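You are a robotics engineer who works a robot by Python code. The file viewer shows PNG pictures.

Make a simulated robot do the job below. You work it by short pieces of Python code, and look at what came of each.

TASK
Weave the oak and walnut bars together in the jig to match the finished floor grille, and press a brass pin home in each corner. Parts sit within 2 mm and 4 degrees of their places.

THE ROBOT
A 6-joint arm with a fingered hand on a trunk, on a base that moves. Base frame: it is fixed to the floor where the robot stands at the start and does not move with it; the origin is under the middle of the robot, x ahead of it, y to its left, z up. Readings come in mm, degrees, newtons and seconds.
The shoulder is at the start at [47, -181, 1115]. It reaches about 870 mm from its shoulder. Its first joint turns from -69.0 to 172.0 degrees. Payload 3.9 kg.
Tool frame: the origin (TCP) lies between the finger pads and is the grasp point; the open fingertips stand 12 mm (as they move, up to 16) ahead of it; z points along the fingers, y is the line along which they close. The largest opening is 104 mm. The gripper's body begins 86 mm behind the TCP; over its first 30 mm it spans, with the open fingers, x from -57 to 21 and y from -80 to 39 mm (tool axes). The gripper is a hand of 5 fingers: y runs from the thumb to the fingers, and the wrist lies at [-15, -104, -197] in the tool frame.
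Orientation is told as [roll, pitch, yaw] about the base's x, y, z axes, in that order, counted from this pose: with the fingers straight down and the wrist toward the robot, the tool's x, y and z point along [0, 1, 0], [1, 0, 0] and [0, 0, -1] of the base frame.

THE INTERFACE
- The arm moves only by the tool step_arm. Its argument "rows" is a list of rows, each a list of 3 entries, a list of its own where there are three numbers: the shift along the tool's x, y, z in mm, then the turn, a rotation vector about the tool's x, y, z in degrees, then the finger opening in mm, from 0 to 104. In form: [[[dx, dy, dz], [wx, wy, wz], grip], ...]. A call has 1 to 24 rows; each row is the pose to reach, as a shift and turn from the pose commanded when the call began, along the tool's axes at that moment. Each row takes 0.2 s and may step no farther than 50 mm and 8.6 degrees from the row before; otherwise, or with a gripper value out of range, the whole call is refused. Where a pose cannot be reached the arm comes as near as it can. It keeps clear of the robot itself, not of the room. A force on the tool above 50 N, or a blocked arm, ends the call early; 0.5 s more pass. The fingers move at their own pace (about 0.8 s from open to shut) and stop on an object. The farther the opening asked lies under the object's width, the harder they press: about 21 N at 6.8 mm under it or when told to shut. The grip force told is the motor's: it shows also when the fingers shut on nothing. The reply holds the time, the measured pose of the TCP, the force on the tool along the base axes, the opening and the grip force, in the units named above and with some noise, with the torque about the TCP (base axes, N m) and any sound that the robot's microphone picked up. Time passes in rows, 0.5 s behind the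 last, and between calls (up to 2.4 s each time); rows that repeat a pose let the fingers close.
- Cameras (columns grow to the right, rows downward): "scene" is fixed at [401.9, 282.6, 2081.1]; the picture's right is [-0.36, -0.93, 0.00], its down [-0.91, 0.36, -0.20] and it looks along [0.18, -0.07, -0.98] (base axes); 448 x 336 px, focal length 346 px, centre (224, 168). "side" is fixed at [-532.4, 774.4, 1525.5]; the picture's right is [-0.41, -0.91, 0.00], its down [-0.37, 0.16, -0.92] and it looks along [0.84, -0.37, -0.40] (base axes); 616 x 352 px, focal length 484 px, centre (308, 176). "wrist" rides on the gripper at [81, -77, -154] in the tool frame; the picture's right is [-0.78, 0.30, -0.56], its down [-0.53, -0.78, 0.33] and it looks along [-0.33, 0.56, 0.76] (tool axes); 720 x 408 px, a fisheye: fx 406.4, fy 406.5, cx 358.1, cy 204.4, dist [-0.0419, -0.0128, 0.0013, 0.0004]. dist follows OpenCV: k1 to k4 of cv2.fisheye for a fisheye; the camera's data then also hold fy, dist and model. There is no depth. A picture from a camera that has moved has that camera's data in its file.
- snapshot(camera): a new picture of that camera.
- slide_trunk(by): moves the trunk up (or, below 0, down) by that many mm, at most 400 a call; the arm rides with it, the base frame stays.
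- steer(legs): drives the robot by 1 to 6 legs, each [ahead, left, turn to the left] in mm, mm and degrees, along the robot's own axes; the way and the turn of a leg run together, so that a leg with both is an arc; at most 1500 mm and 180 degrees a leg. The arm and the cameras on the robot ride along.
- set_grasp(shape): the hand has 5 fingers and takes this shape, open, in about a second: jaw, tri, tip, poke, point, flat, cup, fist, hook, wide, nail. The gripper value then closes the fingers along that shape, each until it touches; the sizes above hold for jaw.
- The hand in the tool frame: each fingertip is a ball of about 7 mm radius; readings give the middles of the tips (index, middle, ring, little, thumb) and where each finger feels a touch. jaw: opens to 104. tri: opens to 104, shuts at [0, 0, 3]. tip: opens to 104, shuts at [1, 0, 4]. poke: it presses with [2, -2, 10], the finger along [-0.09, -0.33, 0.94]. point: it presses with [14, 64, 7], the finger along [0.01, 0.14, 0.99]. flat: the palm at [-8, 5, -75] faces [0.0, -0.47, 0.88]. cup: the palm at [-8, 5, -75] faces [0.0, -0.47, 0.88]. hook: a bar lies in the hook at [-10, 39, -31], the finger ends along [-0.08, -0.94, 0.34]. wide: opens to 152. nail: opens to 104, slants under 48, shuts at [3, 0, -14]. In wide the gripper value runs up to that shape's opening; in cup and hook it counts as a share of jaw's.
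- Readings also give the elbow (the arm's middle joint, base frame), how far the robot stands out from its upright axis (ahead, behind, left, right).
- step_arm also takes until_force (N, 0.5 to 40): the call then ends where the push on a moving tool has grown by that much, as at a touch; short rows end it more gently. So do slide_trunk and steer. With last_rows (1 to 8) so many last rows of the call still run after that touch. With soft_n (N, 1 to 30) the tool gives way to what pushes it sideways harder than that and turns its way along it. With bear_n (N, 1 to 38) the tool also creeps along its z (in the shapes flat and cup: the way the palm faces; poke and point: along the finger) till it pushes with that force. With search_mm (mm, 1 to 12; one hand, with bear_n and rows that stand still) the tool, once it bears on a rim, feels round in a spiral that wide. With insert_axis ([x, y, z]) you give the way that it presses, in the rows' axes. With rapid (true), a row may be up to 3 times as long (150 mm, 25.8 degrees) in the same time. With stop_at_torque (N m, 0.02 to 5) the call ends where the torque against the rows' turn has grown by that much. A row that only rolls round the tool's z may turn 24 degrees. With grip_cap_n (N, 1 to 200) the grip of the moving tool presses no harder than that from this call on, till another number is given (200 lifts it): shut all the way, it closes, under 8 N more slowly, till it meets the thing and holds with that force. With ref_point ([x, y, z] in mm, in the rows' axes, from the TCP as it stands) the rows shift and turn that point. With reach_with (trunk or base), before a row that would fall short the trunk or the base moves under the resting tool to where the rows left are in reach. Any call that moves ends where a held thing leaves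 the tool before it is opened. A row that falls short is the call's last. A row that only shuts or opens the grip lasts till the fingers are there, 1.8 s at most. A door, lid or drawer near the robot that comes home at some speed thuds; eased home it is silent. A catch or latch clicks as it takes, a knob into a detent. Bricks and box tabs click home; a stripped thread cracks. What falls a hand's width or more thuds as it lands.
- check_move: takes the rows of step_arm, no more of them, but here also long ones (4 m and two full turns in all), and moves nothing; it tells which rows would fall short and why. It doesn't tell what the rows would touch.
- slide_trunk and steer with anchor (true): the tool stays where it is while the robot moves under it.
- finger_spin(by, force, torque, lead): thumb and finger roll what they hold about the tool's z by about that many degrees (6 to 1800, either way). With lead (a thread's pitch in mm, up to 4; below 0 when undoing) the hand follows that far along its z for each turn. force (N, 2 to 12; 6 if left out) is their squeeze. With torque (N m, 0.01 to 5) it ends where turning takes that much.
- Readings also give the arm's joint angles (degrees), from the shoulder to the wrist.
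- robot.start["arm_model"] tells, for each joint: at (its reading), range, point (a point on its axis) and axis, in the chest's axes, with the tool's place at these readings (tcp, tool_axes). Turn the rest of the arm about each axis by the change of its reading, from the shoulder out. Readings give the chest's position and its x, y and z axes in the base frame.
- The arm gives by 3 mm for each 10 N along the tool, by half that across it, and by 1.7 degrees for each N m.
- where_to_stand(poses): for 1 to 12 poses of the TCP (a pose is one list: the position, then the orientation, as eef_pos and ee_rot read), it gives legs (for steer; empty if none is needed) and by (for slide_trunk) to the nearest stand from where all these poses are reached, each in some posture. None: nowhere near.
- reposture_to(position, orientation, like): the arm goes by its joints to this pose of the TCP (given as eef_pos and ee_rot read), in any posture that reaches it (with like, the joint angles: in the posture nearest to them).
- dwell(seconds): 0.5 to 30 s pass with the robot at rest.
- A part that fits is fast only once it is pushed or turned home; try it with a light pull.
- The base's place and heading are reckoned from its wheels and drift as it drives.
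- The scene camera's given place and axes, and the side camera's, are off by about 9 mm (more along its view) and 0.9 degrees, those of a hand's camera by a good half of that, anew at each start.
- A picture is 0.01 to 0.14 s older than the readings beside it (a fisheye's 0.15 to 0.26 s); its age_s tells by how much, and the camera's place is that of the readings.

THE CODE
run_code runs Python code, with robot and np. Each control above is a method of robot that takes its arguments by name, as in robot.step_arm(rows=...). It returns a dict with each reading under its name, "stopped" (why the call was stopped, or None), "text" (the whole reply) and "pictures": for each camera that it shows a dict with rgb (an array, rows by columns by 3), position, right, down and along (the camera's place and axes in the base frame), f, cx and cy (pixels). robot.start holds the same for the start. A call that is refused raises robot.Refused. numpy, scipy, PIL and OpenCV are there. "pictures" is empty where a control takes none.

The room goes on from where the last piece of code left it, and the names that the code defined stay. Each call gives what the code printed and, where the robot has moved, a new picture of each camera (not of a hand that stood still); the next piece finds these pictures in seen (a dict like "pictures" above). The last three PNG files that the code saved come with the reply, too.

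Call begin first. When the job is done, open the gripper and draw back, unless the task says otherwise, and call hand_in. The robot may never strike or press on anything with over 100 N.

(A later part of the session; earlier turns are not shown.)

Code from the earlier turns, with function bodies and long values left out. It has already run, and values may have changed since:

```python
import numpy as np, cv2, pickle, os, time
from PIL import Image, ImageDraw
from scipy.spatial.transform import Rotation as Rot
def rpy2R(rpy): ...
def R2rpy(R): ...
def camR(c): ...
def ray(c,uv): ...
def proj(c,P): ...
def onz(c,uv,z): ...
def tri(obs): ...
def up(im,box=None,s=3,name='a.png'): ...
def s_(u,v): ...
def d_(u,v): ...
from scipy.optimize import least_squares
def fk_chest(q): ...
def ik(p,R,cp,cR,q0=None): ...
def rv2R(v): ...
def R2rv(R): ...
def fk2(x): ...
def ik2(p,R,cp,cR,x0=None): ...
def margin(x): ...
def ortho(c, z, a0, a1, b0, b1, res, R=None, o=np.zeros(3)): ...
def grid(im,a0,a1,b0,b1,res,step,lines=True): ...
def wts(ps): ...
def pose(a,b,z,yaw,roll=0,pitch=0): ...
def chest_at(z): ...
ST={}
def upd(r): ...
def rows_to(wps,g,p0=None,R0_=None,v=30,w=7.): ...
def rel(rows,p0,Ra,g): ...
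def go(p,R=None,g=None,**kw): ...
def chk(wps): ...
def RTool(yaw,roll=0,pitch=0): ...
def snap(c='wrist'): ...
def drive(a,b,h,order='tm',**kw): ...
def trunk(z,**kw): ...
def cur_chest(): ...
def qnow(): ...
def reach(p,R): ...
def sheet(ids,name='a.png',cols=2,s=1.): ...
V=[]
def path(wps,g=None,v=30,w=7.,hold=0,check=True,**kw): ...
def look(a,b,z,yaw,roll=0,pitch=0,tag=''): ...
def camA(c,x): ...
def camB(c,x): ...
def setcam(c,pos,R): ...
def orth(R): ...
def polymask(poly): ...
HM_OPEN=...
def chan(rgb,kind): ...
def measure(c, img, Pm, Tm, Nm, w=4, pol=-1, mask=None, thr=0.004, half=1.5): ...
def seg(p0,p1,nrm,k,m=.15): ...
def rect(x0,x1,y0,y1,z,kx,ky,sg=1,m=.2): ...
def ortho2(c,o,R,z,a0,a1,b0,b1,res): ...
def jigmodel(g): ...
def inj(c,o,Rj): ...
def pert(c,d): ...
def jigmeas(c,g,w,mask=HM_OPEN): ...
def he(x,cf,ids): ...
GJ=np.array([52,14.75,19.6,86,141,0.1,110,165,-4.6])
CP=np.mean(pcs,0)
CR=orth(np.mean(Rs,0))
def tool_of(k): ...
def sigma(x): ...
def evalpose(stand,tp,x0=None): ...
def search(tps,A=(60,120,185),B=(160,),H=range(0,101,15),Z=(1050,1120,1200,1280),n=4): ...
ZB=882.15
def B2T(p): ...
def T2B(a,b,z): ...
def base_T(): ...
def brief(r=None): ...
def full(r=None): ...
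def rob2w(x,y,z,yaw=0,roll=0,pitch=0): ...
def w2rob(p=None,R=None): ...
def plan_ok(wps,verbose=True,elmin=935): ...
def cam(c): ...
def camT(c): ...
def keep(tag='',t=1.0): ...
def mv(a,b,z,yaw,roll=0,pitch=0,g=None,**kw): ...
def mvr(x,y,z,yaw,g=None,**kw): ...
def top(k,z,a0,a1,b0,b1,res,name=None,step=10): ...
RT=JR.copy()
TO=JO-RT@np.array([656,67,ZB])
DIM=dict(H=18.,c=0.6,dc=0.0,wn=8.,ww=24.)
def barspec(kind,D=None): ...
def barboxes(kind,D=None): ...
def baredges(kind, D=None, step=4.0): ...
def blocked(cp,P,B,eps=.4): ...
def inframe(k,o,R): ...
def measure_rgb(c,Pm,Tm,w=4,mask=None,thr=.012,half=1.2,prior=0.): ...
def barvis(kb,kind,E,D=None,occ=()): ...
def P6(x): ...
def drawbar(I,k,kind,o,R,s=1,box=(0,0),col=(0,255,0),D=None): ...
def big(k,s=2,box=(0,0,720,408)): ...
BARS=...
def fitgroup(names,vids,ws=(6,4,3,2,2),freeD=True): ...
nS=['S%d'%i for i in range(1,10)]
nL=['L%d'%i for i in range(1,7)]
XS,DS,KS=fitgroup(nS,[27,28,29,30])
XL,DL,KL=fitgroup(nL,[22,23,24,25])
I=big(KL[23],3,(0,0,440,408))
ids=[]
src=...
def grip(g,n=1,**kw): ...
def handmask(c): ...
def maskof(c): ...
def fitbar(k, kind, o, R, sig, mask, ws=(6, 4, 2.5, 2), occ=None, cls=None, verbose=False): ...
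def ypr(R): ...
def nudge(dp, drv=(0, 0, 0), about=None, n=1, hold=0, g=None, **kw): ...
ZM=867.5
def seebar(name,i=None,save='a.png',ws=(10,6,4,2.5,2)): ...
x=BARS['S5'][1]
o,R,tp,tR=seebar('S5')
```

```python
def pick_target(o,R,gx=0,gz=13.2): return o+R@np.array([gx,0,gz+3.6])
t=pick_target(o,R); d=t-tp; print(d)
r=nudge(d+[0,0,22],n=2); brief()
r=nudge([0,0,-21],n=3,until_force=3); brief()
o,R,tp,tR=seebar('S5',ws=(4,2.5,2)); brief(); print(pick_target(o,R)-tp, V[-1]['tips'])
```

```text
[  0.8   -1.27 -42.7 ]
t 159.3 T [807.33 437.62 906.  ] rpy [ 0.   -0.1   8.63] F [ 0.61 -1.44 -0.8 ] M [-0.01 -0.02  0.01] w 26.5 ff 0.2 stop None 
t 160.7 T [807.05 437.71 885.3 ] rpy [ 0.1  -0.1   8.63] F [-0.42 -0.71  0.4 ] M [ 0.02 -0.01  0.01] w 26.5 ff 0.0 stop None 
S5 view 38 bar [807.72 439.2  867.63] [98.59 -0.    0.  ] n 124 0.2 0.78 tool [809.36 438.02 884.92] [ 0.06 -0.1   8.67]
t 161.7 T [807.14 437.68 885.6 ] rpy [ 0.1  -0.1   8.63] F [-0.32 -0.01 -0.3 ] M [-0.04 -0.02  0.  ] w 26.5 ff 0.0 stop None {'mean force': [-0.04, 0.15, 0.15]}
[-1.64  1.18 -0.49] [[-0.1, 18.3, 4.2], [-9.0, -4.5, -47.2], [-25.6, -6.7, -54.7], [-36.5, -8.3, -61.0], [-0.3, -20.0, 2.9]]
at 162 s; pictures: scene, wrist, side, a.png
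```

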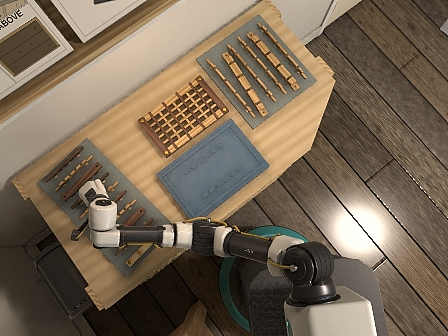

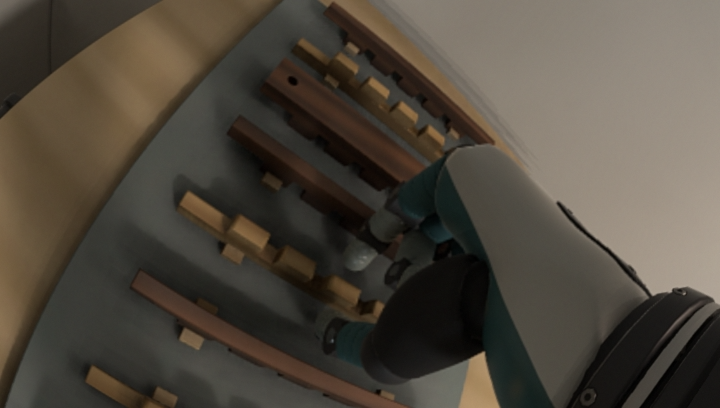

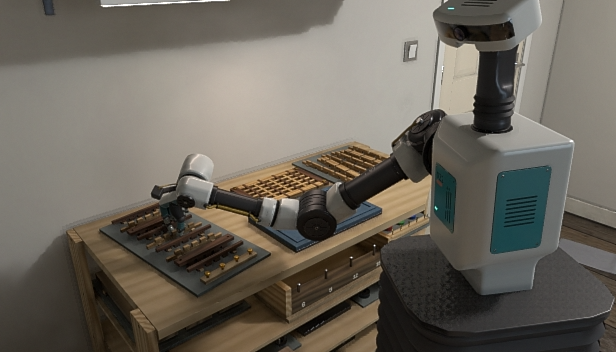

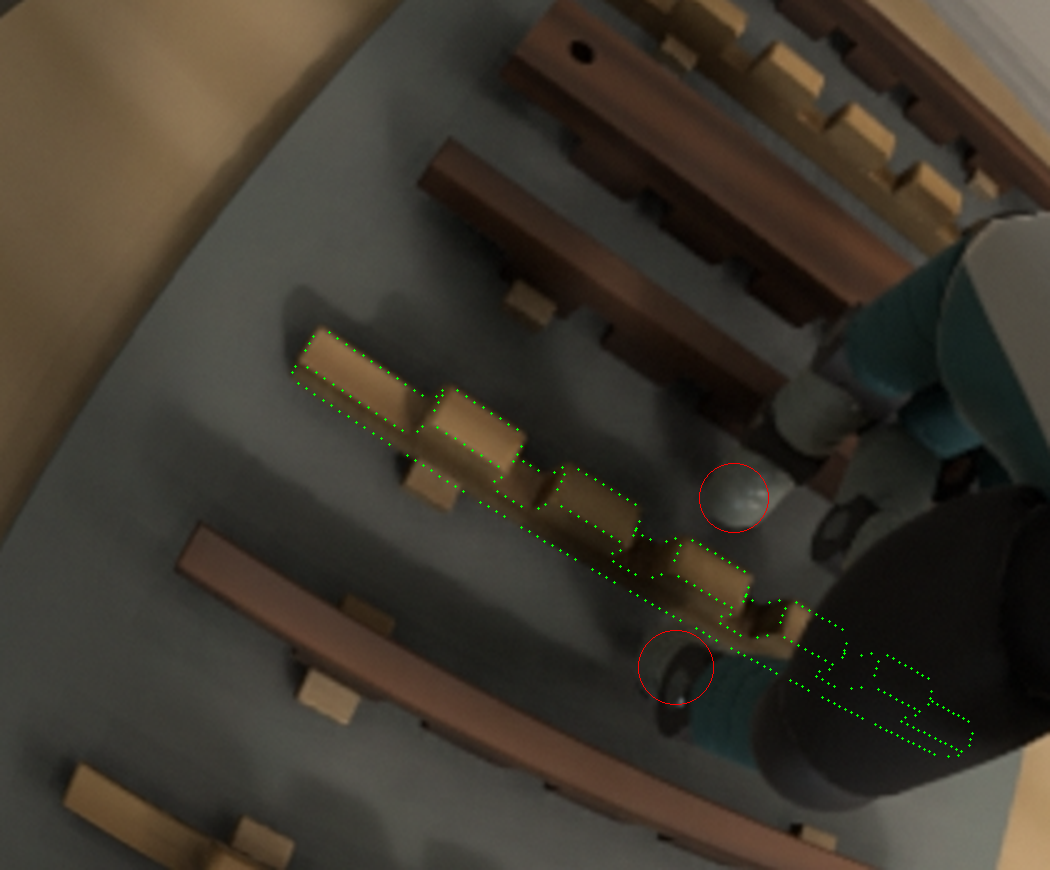

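```python
for it in range(2):
    d=pick_target(o,R)-tp; print('cmd',d); p0=ST['p'].copy()
    r=nudge(d); o,R,tp,tR=seebar('S5',ws=(4,2.5,2),save=None); print('moved',RT.T@(ST['p']-p0),'left',pick_target(o,R)-tp)
o0,R0b=o,R; ih0=(tR.T@(o-tp),tR.T@R)
r=grip(12,2); r=grip(0,1,grip_cap_n=10); brief(); r=upd(robot.dwell(seconds=.5)); print(r['text'])
i=keep('held'); k=camT(V[i]); tp,tR=tool_of(k)
o,R,inf=fitbar(k,'On',tp+tR@ih0[0],tR@ih0[1],[3,3,1,3,.2,2],maskof(V[i]),verbose=True); print(o,ypr(R))
I=big(k,3,(120,130,440,408)); drawbar(I,k,'On',o,R,3,(120,130)); I.save('a.png')
```

```text
cmd [-1.64  1.18 -0.49]
S5 view 39 bar [806.26 439.19 867.52] [98.56 -0.    0.  ] n 129 0.2 0.81 tool [805.66 439.1  884.55] [ 0.13 -0.11  8.66]
moved [-1.54  0.78  0.  ] left [ 0.6   0.09 -0.23]
cmd [ 0.6   0.09 -0.23]
S5 view 40 bar [806.21 439.26 867.54] [98.56  0.    0.  ] n 128 0.21 0.8 tool [805.67 439.07 884.56] [ 0.12 -0.12  8.65]
moved [ 0.07 -0.12  0.  ] left [ 0.54  0.19 -0.22]
t 167.2 T [805.77 438.3  885.5 ] rpy [ 0.1  -0.1   8.63] F [ 0.6  -0.08 -0.2 ] M [ 0.   -0.03  0.  ] w 11.8 ff 10.3 stop None {'mean force': [0.09, -0.01, 0.25], 'touch': [[2.4, 4.2, 3.0], None, None, None, [0.9, -3.5, 1.2]]}
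time_s: 167.7
eef_pos: [646.0, 648.5, 885.7]
ee_rot: [0.1, -0.1, 25.5]
force: [0.1, 0.2, -0.1]
mean force: [0.24, -0.06, 0.17]
moment: [0.01, 0.01, -0.02]
grip_width: 11.0
finger_force: 10.3
shape: tip
fingertips: [[2.2, 8.1, 2.8], [-7.6, -3.2, -58.4], [-24.9, -3.6, -65.0], [-37.2, -5.3, -70.1], [1.8, -9.8, 1.9]]
touch: [[1.8, 4.4, 2.5], -, -, -, [1.4, -4.3, 3.0]]
joint angles: [47.6, 15.4, 0.0, 64.0, -13.4, -80.7, 41.5]
elbow: [394.8, 340.6, 993.2]
trunk travel left (down, up): [-305.0, 152.0]
robot x, y, heading: [68.8, 144.5, 76.0]
stands out: [670.0, 322.0, 287.0, 498.0]
chest position: [67.6, 131.2, 1201.5]
chest axes: [[0.2376, 0.9692, -0.064], [-0.9712, 0.2383, 0.0029], [0.018, 0.0615, 0.9979]]
{'d': array([ 0.42, -0.82, -0.16,  2.6 ,  0.04,  0.46]), 'n': 99, 'med': 0.21, 'inl': 0.83, 'sd': array([0.11, 0.17, 0.33, 0.38, 0.18, 0.13])}
[806.46 439.64 867.4 ] [99.01  2.59  0.04]
at 169 s; pictures: scene, wrist, side, a.png
```

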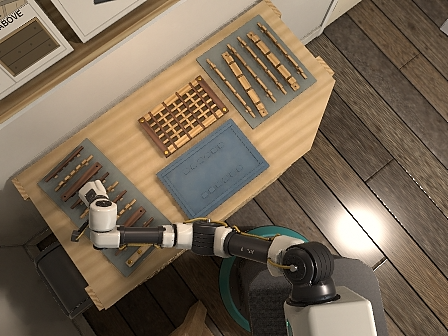

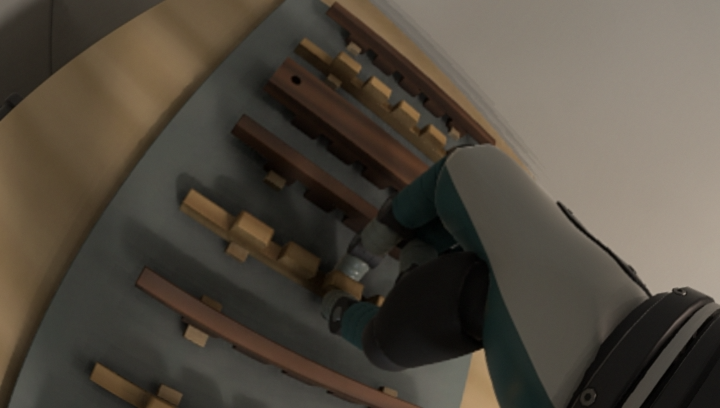

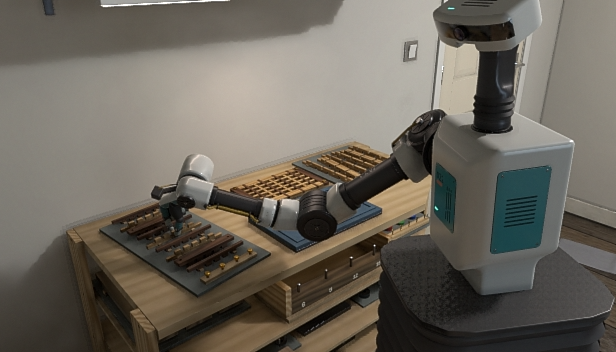

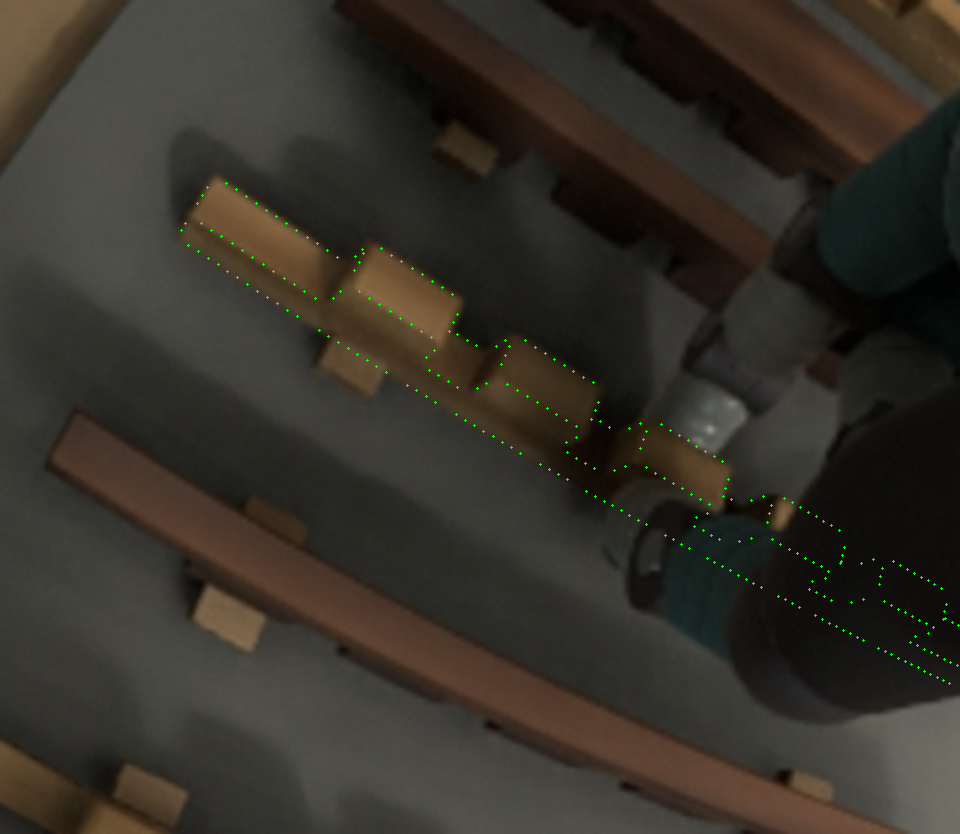

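```python
src = r'''
KT=None
def toolcam(c): return setcam(c,CP,CR)
def inhand(sig=(1.5,1.5,.5,3,.4,2),ws=(6,4,2.5,2),save=None,i=None,upd_=True,occ=None):
    i=keep('held',.8) if i is None else i; c=V[i]; k=toolcam(c)
    o,R,inf=fitbar(k,HELD['kind'],HELD['o'],HELD['R'],sig,maskof(c),ws=ws)
    if upd_: HELD['o'],HELD['R']=o,R
    N=HELD['N']; print('inhand',i,'mid',o+R@[0,0,13],'rot(roll,pitch,yaw)',np.degrees(R2rv(N.T@R)),'d',inf['d'],'n',inf['n'],inf['med'],inf['inl'],'tips',c['tips'][0],c['tips'][4])
    if save:
        box=(40,60,440,408); I=big(k,2.6,box); drawbar(I,k,HELD['kind'],o,R,2.6,box[:2]); I.save(save)
    return i
'''
open('h15.py','w').write(src); exec(src)
HELD=dict(kind='On',o=tR.T@(o-tp),R=tR.T@R,N=np.diag([1.,-1,-1]))
print(HELD['R'])
r=nudge([0,0,10],n=3); brief(); inhand()
r=nudge([0,0,50],n=3); brief(); inhand(save='a.png')
r=upd(robot.dwell(seconds=5)); inhand()
```

```text
[[ 1.   -0.01  0.  ]
 [-0.01 -1.    0.05]
 [ 0.   -0.05 -1.  ]]
t 169.8 T [806.55 437.44 894.1 ] rpy [ 0.1  -0.2   8.63] F [ 0.32 -0.31 -0.8 ] M [ 0.01  0.02 -0.02] w 10.9 ff 10.1 stop None {'touch': [[1.9, 3.6, 2.8], None, None, None, [1.0, -3.6, 2.0]]}
inhand 42 mid [0.47 1.13 4.14] rot(roll,pitch,yaw) [3.46 0.09 2.38] d [-0.05  0.25  0.03  0.74 -0.03  2.01] n 101 0.2 0.76 tips [2.2, 8.1, 2.8] [1.8, -9.8, 1.9]
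t 171.7 T [806.25 439.2  946.1 ] rpy [ 0.1  -0.2   8.63] F [-0.48  0.15 -0.5 ] M [-0.02  0.02  0.01] w 9.5 ff 9.3 stop None {'touch': [[1.7, 3.7, 2.9], None, None, None, [2.1, -4.7, 1.6]]}
inhand 43 mid [0.6  1.5  4.19] rot(roll,pitch,yaw) [3.46 0.34 1.28] d [ 0.11 -0.38 -0.02  0.01  0.23 -1.11] n 105 0.26 0.7 tips [1.8, 9.2, 2.8] [1.5, -9.7, 2.3]
inhand 44 mid [0.76 3.12 4.09] rot(roll,pitch,yaw) [4.06 0.43 4.11] d [ 0.12 -1.62  0.2   0.59  0.17  2.83] n 52 0.85 0.37 tips [0.9, 8.7, 3.3] [2.2, -8.9, 2.1]
at 178 s; pictures: scene, wrist, side, a.png
```

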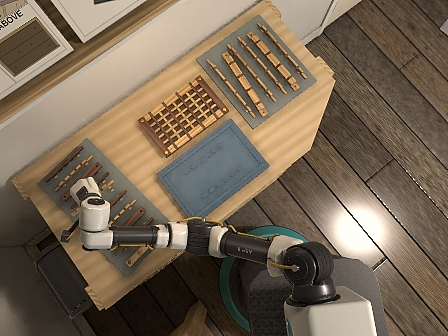

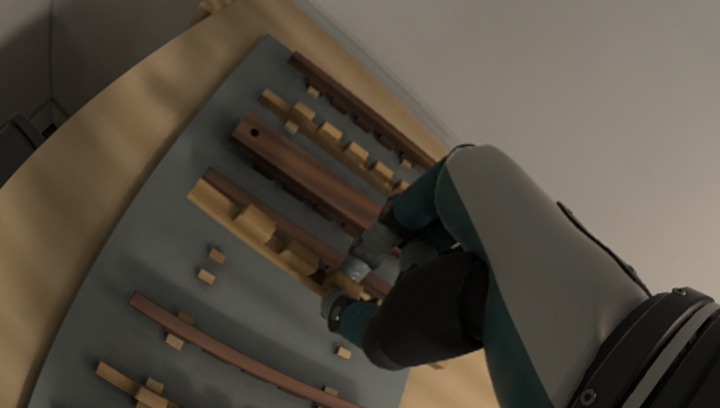

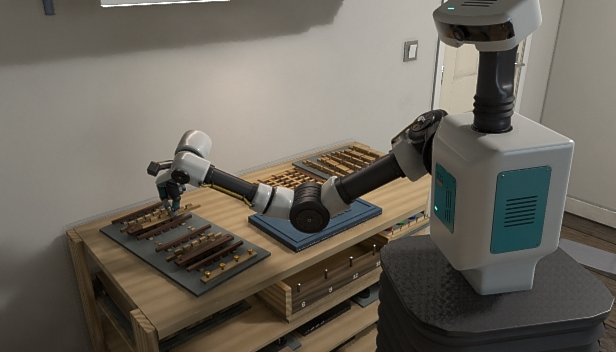

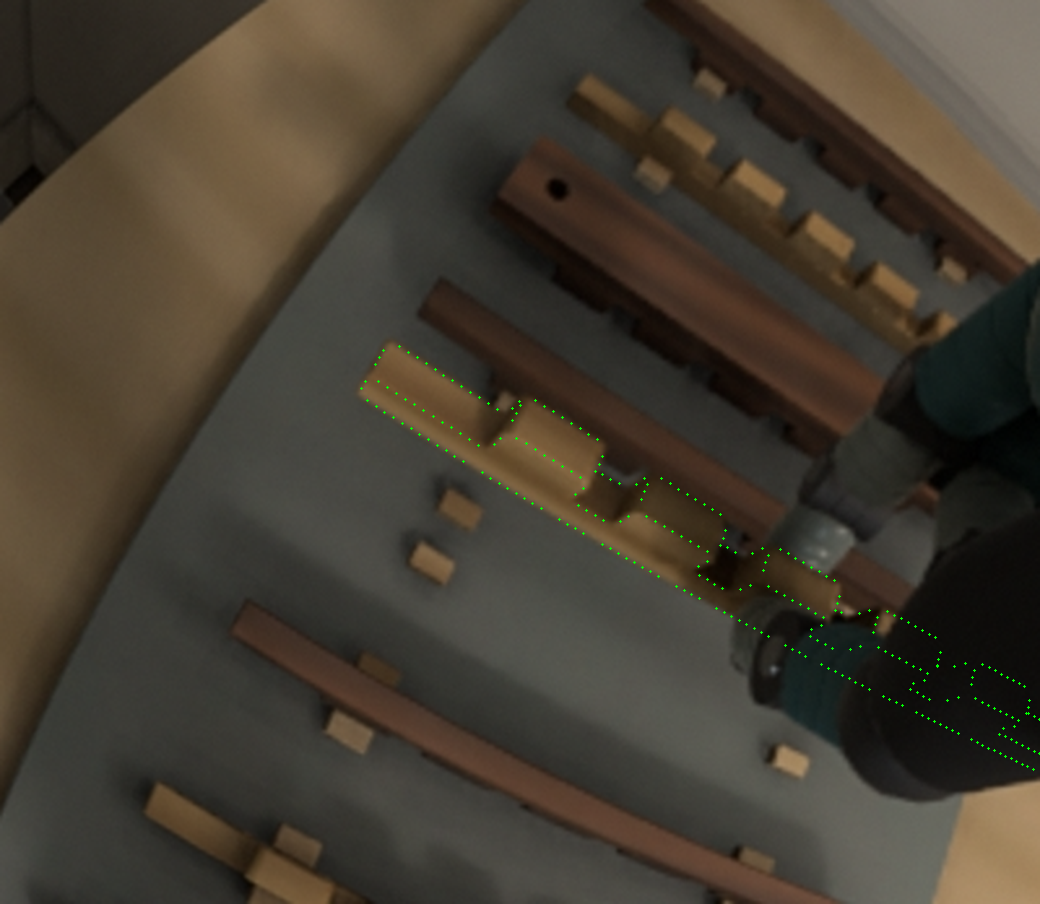

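```python
for j in range(5):
    inhand(sig=(1.5,1.5,.5,3,.4,4),ws=(14,10,6,4,2.5,2),save='a.png'); print(ST['r']['grip_width'],ST['r']['finger_force'],ST['r'].get('touch'))
```

```text
inhand 45 mid [1.19 3.28 4.11] rot(roll,pitch,yaw) [-1.2   0.13  6.29] d [ 0.42 -0.19 -0.   -5.27 -0.03  2.17] n 61 1.02 0.26 tips [1.6, 7.5, 3.1] [1.4, -10.9, 2.1]
9.1 10.0 [[0.6, 3.8, 2.9], None, None, None, [0.8, -4.4, 1.9]]
inhand 46 mid [-0.04  1.21  4.62] rot(roll,pitch,yaw) [5.14 0.87 1.62] d [-0.99  2.2  -0.47  6.38  0.44 -4.66] n 104 0.38 0.68 tips [1.6, 7.5, 3.1] [-0.5, -9.6, 2.2]
7.5 9.8 [[1.0, 3.1, 2.9], None, None, None, [0.5, -3.7, 3.0]]
inhand 47 mid [-0.17  1.34  4.84] rot(roll,pitch,yaw) [5.55 1.18 1.45] d [-0.13 -0.15 -0.21  0.41  0.29 -0.18] n 104 0.34 0.72 tips [1.6, 7.5, 3.1] [-0.5, -9.6, 2.2]
7.5 9.8 [[0.9, 3.6, 2.6], None, None, None, [1.0, -4.8, 2.6]]
inhand 48 mid [-0.18  1.35  4.99] rot(roll,pitch,yaw) [5.19 1.38 1.39] d [-0.01 -0.02 -0.15 -0.36  0.21 -0.08] n 104 0.3 0.69 tips [1.6, 7.5, 3.1] [-0.5, -9.6, 2.2]
7.5 10.3 [[1.7, 3.9, 2.7], None, None, None, [1.4, -3.5, 3.7]]
inhand 49 mid [-0.2   1.4   5.02] rot(roll,pitch,yaw) [5.33 1.53 1.32] d [-0.01 -0.05 -0.03  0.15  0.14 -0.07] n 103 0.33 0.72 tips [1.6, 7.5, 3.1] [-0.5, -9.6, 2.2]
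7.5 9.7 [[0.1, 4.1, 2.9], None, None, None, [0.8, -4.8, 2.8]]
at 182 s; pictures: scene, wrist, side, a.png
```

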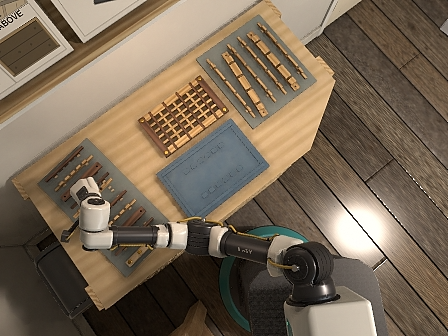

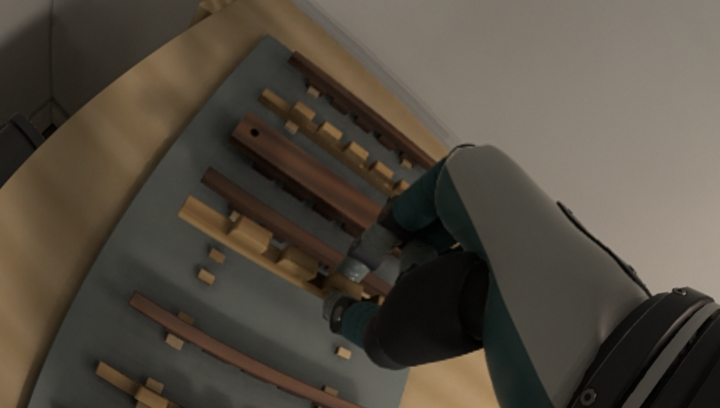

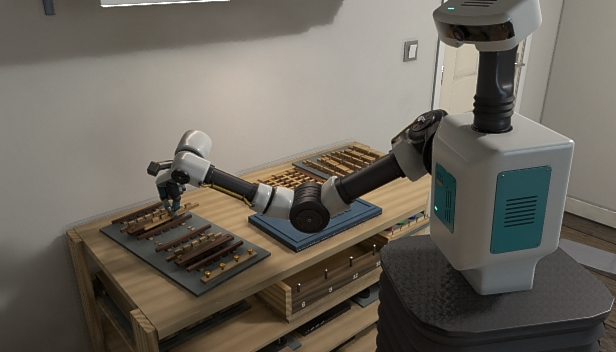

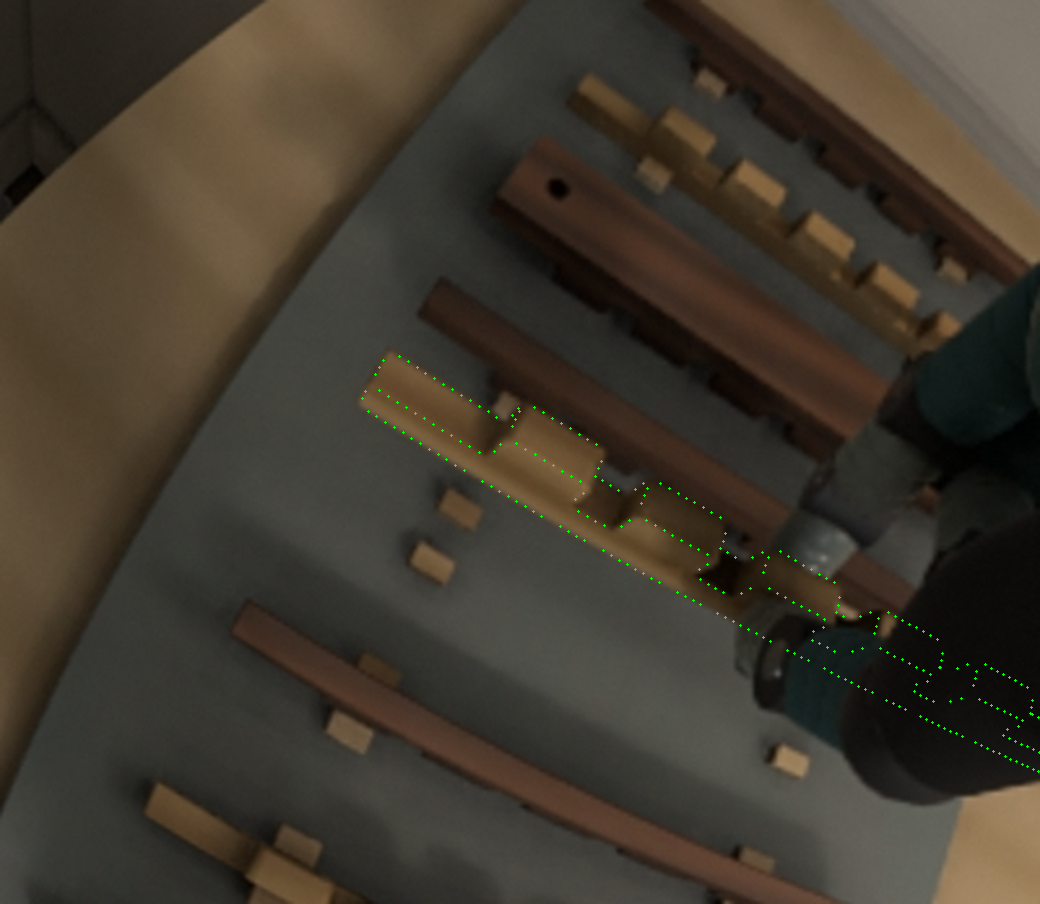

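```python
r=nudge([0,0,-46],n=3,until_force=3); brief()
def watch(n,t=1.0):
    for j in range(n):
        i=keep('w',t); c=V[i]; k=toolcam(c)
        o,R,inf=fitbar(k,HELD['kind'],HELD['o'],HELD['R'],(1.5,1.5,1,3,2,4),maskof(c),ws=(14,10,6,4,2.5,2)); HELD['o'],HELD['R']=o,R
        print(ST['r']['time_s'],'mid',o+R@[0,0,13],'rot',np.degrees(R2rv(HELD['N'].T@R)),inf['n'],inf['inl'],c['tips'][0],c['tips'][4],c['w'],ST['r']['finger_force'])
watch(10,1.5)
```

```text
t 184.6 T [807.4  437.49 899.1 ] rpy [ 0.2  -0.1   8.73] F [-1.15  0.35 -0.3 ] M [ 0.    0.01 -0.02] w 8.4 ff 10.1 stop None {'touch': [[1.1, 3.5, 2.9], None, None, None, [0.7, -4.8, 2.0]]}
186.1 mid [0.03 0.69 4.58] rot [3.48 0.69 0.31] 102 0.75 [1.6, 7.5, 3.1] [0.3, -10.1, 2.3] 8.4 10.4
187.6 mid [0.02 0.52 4.36] rot [3.06 0.62 0.33] 103 0.81 [1.6, 7.5, 3.1] [0.3, -10.1, 2.3] 8.4 9.8
189.1 mid [0.06 0.61 4.37] rot [3.4  0.76 0.3 ] 102 0.78 [1.6, 7.5, 3.1] [0.3, -10.1, 2.3] 8.4 9.6
190.6 mid [0.08 0.53 4.23] rot [3.44 0.85 0.23] 103 0.75 [1.6, 7.5, 3.1] [0.3, -10.1, 2.3] 8.4 10.2
192.1 mid [0.07 0.58 4.3 ] rot [3.43 0.76 0.3 ] 101 0.77 [1.6, 7.5, 3.1] [0.3, -10.1, 2.3] 8.4 10.7
193.6 mid [0.03 0.57 4.29] rot [3.38 0.71 0.31] 102 0.82 [1.6, 7.5, 3.1] [0.3, -10.1, 2.3] 8.4 9.9
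195.1 mid [0.06 0.6  4.3 ] rot [3.53 0.82 0.27] 102 0.77 [1.6, 7.5, 3.1] [0.3, -10.1, 2.3] 8.4 10.2
196.6 mid [0.06 0.56 4.27] rot [3.31 0.79 0.28] 103 0.78 [1.6, 7.5, 3.1] [0.3, -10.1, 2.3] 8.4 9.6
198.1 mid [0.05 0.55 4.21] rot [3.43 0.8  0.29] 103 0.77 [1.6, 7.5, 3.1] [0.3, -10.1, 2.3] 8.4 10.0
199.6 mid [0.06 0.57 4.27] rot [3.46 0.82 0.26] 102 0.78 [1.6, 7.5, 3.1] [0.3, -10.1, 2.3] 8.4 10.3
at 200 s; pictures: scene, wrist, side
```

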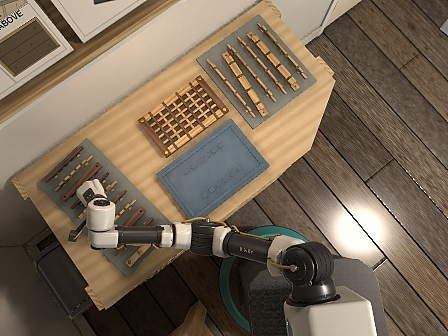

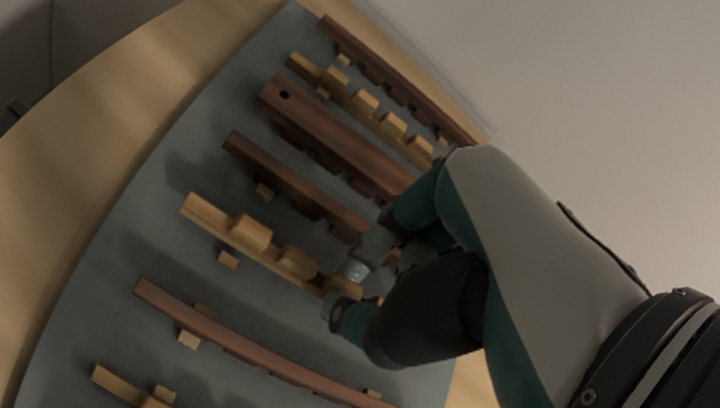

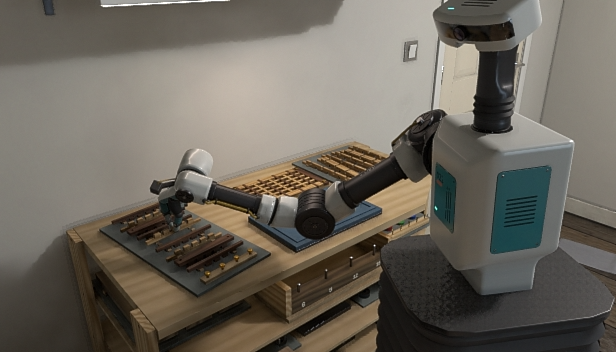

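```python
for st_ in [(20,-60,45,1200),(20,-60,45,1240),(40,-40,45,1240),(20,-20,40,1240)]:
    print(st_,[evalpose(st_,(656,y,z,90))[2] for y,z in ((127,896),(7,896),(67,950))])
r=nudge([0,0,55],n=3); 
mvr(560,-380,960,0,v=20,w=5); mvr(545,-360,960,40,v=20,w=5); full()
trunk(1240); full()
drive(20,-50,44,'tm'); full()
watch(2)
```

```text
(20, -60, 45, 1200) [{'m': 20, 'j': 4, 'sg': 86, 'body': 109, 'tab': 36}, {'m': 30, 'j': 4, 'sg': 64, 'body': 155, 'tab': 61}, {'m': 17, 'j': 4, 'sg': 74, 'body': 141, 'tab': 56}]
(20, -60, 45, 1240) [{'m': 25, 'j': 4, 'sg': 84, 'body': 96, 'tab': 70}, {'m': 31, 'j': 4, 'sg': 70, 'body': 138, 'tab': 84}, {'m': 21, 'j': 4, 'sg': 78, 'body': 126, 'tab': 84}]
(40, -40, 45, 1240) [{'m': 25, 'j': 4, 'sg': 89, 'body': 92, 'tab': 56}, {'m': 37, 'j': 4, 'sg': 63, 'body': 151, 'tab': 97}, {'m': 24, 'j': 4, 'sg': 72, 'body': 132, 'tab': 82}]
(20, -20, 40, 1240) [{'m': 23, 'j': 4, 'sg': 84, 'body': 91, 'tab': 70}, {'m': 27, 'j': 4, 'sg': 73, 'body': 131, 'tab': 79}, {'m': 18, 'j': 4, 'sg': 80, 'body': 121, 'tab': 83}]
t 205.3 T [695.08 408.23 959.8 ] rpy [ 0.3   0.   98.93] F [-0.48  0.15  0.5 ] M [-0.01 -0.05  0.04] w 8.5 ff 10.5 stop None {'touch': [[1.1, 3.0, 2.7], None, None, None, [1.3, -4.6, 1.9]]}
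  q [39.7, 36.3, 0.0, 94.7, 59.5, -98.0, -27.0] base [107.13 123.36  59.13] cz 1201.1 elbow [ 535.93  109.76 1003.6 ]
t 206.5 T [695.45 407.38 998.9 ] rpy [ 0.   -0.2  98.83] F [-0.01  0.32 -0.6 ] M [-0.01 -0.03 -0.04] w 8.5 ff 10.1 stop None {'touch': [[0.5, 3.5, 2.8], None, None, None, [0.9, -5.5, 1.7]]}
  q [39.0, 35.4, 0.0, 92.9, 58.4, -97.6, -28.3] base [107.13 123.36  59.13] cz 1240.0 elbow [ 530.9   110.04 1041.3 ]
t 209.5 T [664.82  72.36 999.9 ] rpy [ 0.1  -0.2  84.43] F [-0.33 -0.74 -0.2 ] M [-0.    0.02 -0.02] w 8.5 ff 9.9 stop None {'touch': [[0.2, 3.4, 2.6], None, None, None, [0.8, -5.7, 2.6]]}
  q [39.2, 35.3, 0.0, 92.7, 58.4, -98.0, -28.3] base [ 23.1  -53.15  44.83] cz 1240.1 elbow [ 432.28 -172.82 1040.9 ]
210.5 mid [0.59 0.44 4.22] rot [2.83 1.53 0.41] 106 0.78 [1.6, 7.5, 3.1] [1.3, -10.3, 1.9] 8.5 9.6
211.5 mid [0.59 0.55 4.5 ] rot [2.89 1.43 0.44] 106 0.79 [1.6, 7.5, 3.1] [1.3, -10.3, 1.9] 8.5 9.4
at 212 s; pictures: scene, wrist, side
```

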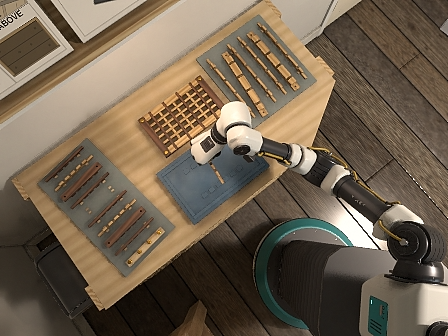

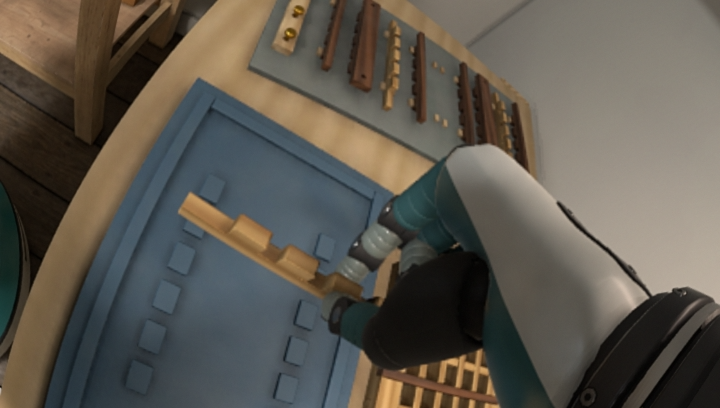

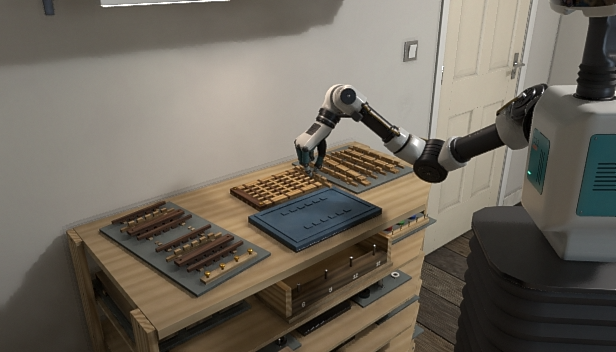

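```python
src = r'''
PLACED={}
ZF=878.1
JORG=np.array([656,67,ZB])
def barmask(k,kind,o,R,dil=4):
    m=np.zeros((408,720),np.uint8)
    for b in barboxes(kind):
        xs=np.linspace(b[0],b[3],3); C=np.array([[x,y,z] for x in xs for y in(b[1],b[4]) for z in(b[2],b[5])])@R.T+o
        if ((C-k['position'])@k['along']).min()<10: continue
        cv2.fillConvexPoly(m,cv2.convexHull(np.round(proj(k,C)).astype(np.int32)),1)
    return cv2.dilate(m,np.ones((2*dil+1,2*dil+1),np.uint8))>0 if dil else m>0
def aabb(kind,o,R,inf=0.):
    out=[]
    for b in barboxes(kind):
        c=(b[:3]+b[3:])/2@R.T+o; h=np.abs(np.round(R))@((b[3:]-b[:3])/2)+inf; out.append(np.r_[c-h,c+h])
    return np.array(out)
def occs(skip=None,inf=0.):
    L=[aabb(*v,inf) for n,v in PLACED.items() if n!=skip]
    return np.concatenate(L) if L else np.zeros((0,6))
def heldmask(c):
    m=maskof(c)
    if HELD.get('kind'): m=m|barmask(toolcam(c),HELD['kind'],HELD['o'],HELD['R'])
    return m
def locate(i,coarse=False,usebars=True,save=None,sig=None,extra=None,verbose=True):
    global TO,RT
    c=V[i]; k0=camT(c); mask=heldmask(c); E,kind=jigmodel(GJ); E=E.copy(); E[:,:3]+=JORG
    if extra is not None: mask=mask|extra
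    G=chan(c['rgb'],'g'); RB=chan(c['rgb'],'rb'); d=np.zeros(6); piv=np.array([656,67,ZB])
    sig=np.array([15,15,1.5,.12,.12,1.5] if sig is None else sig)
    def kk(d): Rd=rv2R(np.radians(d[3:])); return setcam(k0,piv+d[:3]+Rd@(k0['position']-piv),Rd@camR(k0))
    oc=occs(inf=1.5); oc0=occs()
    for w in ([22,12,7,4,2.5,2] if coarse else [6,4,2.5,2]):
        k=kk(d); Ps=[];Us=[];Ns=[];Ws=[]
        uv,n,b,ok=measure(k,G,E[:,:3],E[:,3:6],E[:,6:9],w=min(w,6),pol=-1,mask=mask)
        uv2,n2,b2,ok2=measure(k,RB,E[:,:3],E[:,3:6],E[:,6:9],w=w+1,pol=1,mask=mask,thr=.02)
        vis=((k['position']-E[:,:3])*E[:,6:9]).sum(1)<0; q=kind==2; uv[q]=uv2[q]; ok[q]=(ok2&vis)[q]
        if w>7: ok&=q
        if len(oc): ok&=~blocked(k['position'],E[:,:3],oc,eps=0)
        Ps.append(E[ok,:3]);Us.append(uv[ok]);Ns.append(n[ok]);Ws.append(np.where(q[ok],.6,1.)); nj=ok.sum()
        if usebars and w<=4:
            for nm,(kd,o,R) in PLACED.items():
                Eb=baredges(kd,step=5.); kb=inframe(k,o,R); vis,fa,fb=barvis(kb,kd,Eb); Pw=Eb[:,:3]@R.T+o
                vis&=(((np.abs(fa)>.15)&(np.abs(fb)>.15))|((fa<0)&(fb>.3)))&np.isin(Eb[:,12],(0,1,3,4))
                ob=occs(nm,1.2)
                if len(ob): vis&=~blocked(k['position'],Pw,ob,eps=0)
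                uv,n,b,ok=measure_rgb(kb,Eb[:,:3],Eb[:,3:6],w=w,mask=mask); ok&=vis
                Ps.append(Pw[ok]);Us.append(uv[ok]);Ns.append(n[ok]);Ws.append(np.full(ok.sum(),.8))
        Pk,uv,nn,W=map(np.concatenate,(Ps,Us,Ns,Ws)); fs=max(.35,w/5)
        r_=lambda d:((proj(kk(d),Pk)-uv)*nn).sum(1)
        for it in range(6):
            r=r_(d); J=np.stack([(r_(d+np.eye(6)[j]*1e-2)-r)/1e-2 for j in range(6)],1)
            wt=W/(1+(r/(fs if it else w))**2)/.6**2
            Hs=J.T@(J*wt[:,None])+np.diag(1/sig**2); d=d-np.linalg.solve(Hs,J.T@(wt*r)+d/sig**2)
    r=r_(d); k=kk(d); inl=np.mean(np.abs(r)<.6)
    if verbose: print('locate',i,'d',d,'n',nj,len(r),'inl',round(inl,2),'sd',np.sqrt(np.diag(np.linalg.inv(Hs)))[[0,1,2,5]])
    if save:
        I=big(k,2.5,(0,0,480,408)); dr=ImageDraw.Draw(I)
        for u,rr in zip((proj(k,Pk)+.5)*2.5,r): dr.ellipse([u[0]-1.5,u[1]-1.5,u[0]+1.5,u[1]+1.5],fill=(0,255,0) if abs(rr)<.6 else (255,0,0))
        I.save(save)
    c['kT']={a:b for a,b in k.items() if a!='rgb'}; c['inl']=inl
    if inl>.55 and i==len(V)-1:
        # move the T frame so that this reading agrees in x, y and yaw
        kb=cam(c); Rd=camR(kb)@camR(k).T; yaw=np.arctan2(Rd[1,0]-Rd[0,1],Rd[0,0]+Rd[1,1]); RT=rv2R([0,0,yaw])
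        tb,_=tool_of(kb); tt,_=tool_of(k); TO=tb-RT@tt; TO[2]=0
    elif inl<=.55: print('LOCATE POOR')
    return k
'''
open('h16.py','w').write(src); exec(src)
k=locate(len(V)-1,coarse=True,save='a.png'); full()
```

```text
locate 61 d [ 4.17 -4.23  0.03  0.02  0.02 -0.69] n 205 205 inl 0.99 sd [0.05 0.08 0.2  0.04]
t 211.5 T [670.05  70.   999.  ] rpy [ 0.2  -0.2  83.74] F [-0.38 -0.2  -0.4 ] M [0.01 0.01 0.  ] w 8.5 ff 9.4 stop None {'mean force': [-0.01, 0.0, -0.18], 'touch': [[1.4, 3.1, 3.1], None, None, None, [0.3, -5.1, 1.5]]}
  q [39.2, 35.4, 0.0, 92.7, 58.5, -98.0, -28.3] base [ 25.94 -49.65  44.14] cz 1241.0 elbow [ 433.41 -171.35 1042.3 ]
at 212 s; pictures: a.png
```

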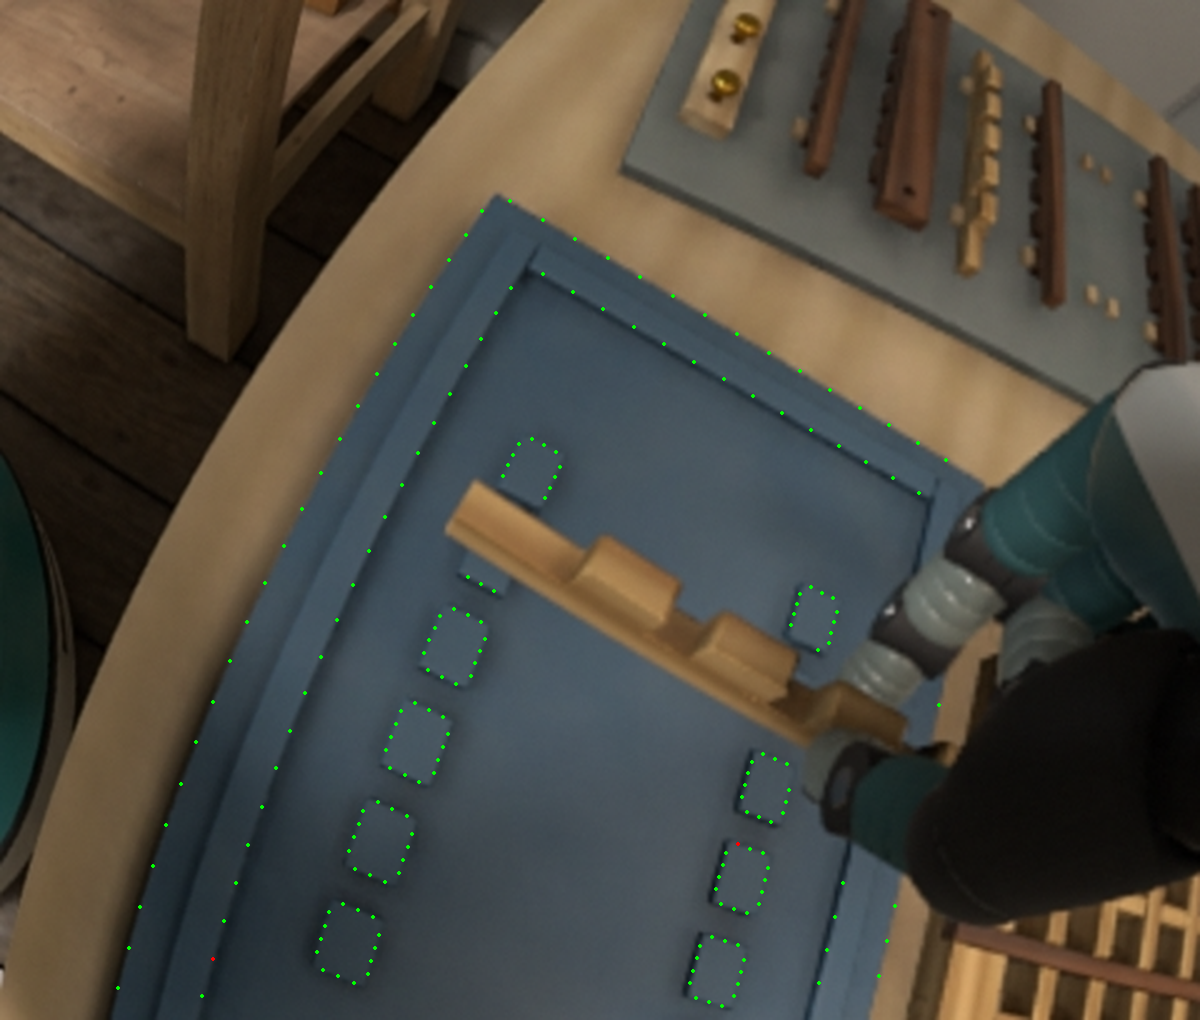

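```python
src = r'''
def state(tag='',sig=(1.5,1.5,1,3,1,2),ws=(8,5,3,2.5,2),t=1.0,save=None,quiet=False,coarse=False):
    i=keep(tag,t); c=V[i]; kt=toolcam(c)
    occ=None
    o,R,inf=fitbar(kt,HELD['kind'],HELD['o'],HELD['R'],sig,maskof(c),ws=ws); HELD['o'],HELD['R']=o,R
    k=locate(i,verbose=False,coarse=coarse); tp,tR=tool_of(k); ob=tp+tR@o; Rb=tR@R
    to,tRr=TG['o'],TG['R']; e=ob-to; er=np.degrees(R2rv(Rb@tRr.T)); F=RT.T@np.array(c['F'])
    if not quiet: print(i,'err',e,'rot xyz',er,'| ih',np.degrees(R2rv(HELD['N'].T@R)),inf['inl'],'jig',round(c['inl'],2),'F',F)
    if save:
        box=(0,40,460,408); I=big(k,2.6,box); drawbar(I,k,HELD['kind'],ob,Rb,2.6,box[:2]); I.save(save)
    ST['bar']=(ob,Rb); ST['k']=k; ST['inf']=inf
    return e,er
def servo(dz,n=6,tol=.25,tolr=(.6,.6,.12),gain=1.,first=None,rot=(1,1,1),**kw):
    for it in range(n+1):
        e,er=first if (it==0 and first is not None) else state(**kw)
        if ST['inf']['inl']<.45 or V[-1]['inl']<.5: print('poor fit'); return None
        e=e-[0,0,dz]; er=er*rot
        if (np.abs(e[:2]).max()<tol and abs(e[2])<1. and (np.abs(er)<tolr).all()) or it==n: break
        er=np.where(np.abs(er)<np.array(tolr)*.5,0,er)
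        nn=int(max(1,np.linalg.norm(e)/15,np.linalg.norm(er)/4)+.5)
        r=nudge(-e*gain,-er*gain,about=ST['bar'][0],n=nn,until_force=3)
        if r['stopped']: print('stop',r['stopped']); return None
    return e,er
def target(x,y,yaw): 
    global TG
    TG=dict(o=np.array([656+x,67+y,ZF]),R=rv2R([0,0,np.radians(yaw)]))
'''
open('h17.py','w').write(src); exec(src)
target(0,60,180)
mv(656,127,930,90,v=20,w=5); full()
servo(25,n=2); servo(8,n=6,save='a.png')
```

```text
t 213.1 T [655.05 126.35 931.7 ] rpy [ 0.2   0.2  89.84] F [ 0.6   0.23 -0.2 ] M [-0.01 -0.02  0.01] w 8.5 ff 10.1 stop None {'touch': [[1.1, 2.9, 3.1], None, None, None, [1.2, -4.5, 2.2]]}
  q [39.7, 23.6, 0.0, 83.7, 48.8, -95.0, -39.7] base [ 25.94 -49.65  44.14] cz 1241.0 elbow [ 409.   -114.23 1019.1 ]
62 err [ 0.8  -2.75 36.  ] rot xyz [-2.04 -1.25  0.18] | ih [2.04 1.49 0.39] 0.76 jig 0.89 F [-0.04  0.01 -0.08]
63 err [ 0.65  0.25 23.27] rot xyz [0.16 0.26 0.24] | ih [1.77 1.12 0.44] 0.82 jig 0.85 F [-0.38 -0.21 -0.01]
64 err [-0.79 -0.2  24.73] rot xyz [0.09 0.24 0.29] | ih [1.78 1.12 0.47] 0.83 jig 0.92 F [ 0.32 -0.11 -0.29]
65 err [-0.79 -0.24 24.89] rot xyz [0.07 0.14 0.25] | ih [1.79 1.21 0.44] 0.83 jig 0.91 F [0.   0.24 0.15]
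66 err [0.13 0.57 8.74] rot xyz [-0.31 -0.02 -0.48] | ih [2.14 1.55 0.19] 0.84 jig 0.82 F [-0.26 -0.03 -0.05]
67 err [-0.26 -0.34  9.06] rot xyz [ 0.19 -0.66 -0.18] | ih [2.08 1.93 0.03] 0.83 jig 0.8 F [-0.16 -0.11 -0.27]
68 err [ 0.23 -0.67  7.03] rot xyz [-0.1  -0.03  2.61] | ih [2.32 2.03 2.82] 0.89 jig 0.82 F [-0.01  0.1  -0.19]
69 err [0.38 0.54 8.27] rot xyz [-0.53  0.25 -0.46] | ih [2.74 1.97 2.29] 0.84 jig 0.86 F [-0.18 -0.15 -0.08]
70 err [-0.15 -0.01  7.17] rot xyz [-0.17 -0.    0.06] | ih [2.84 1.97 2.3 ] 0.88 jig 0.84 F [ 0.04 -0.02 -0.38]
at 227 s; pictures: scene, wrist, side, a.png
```

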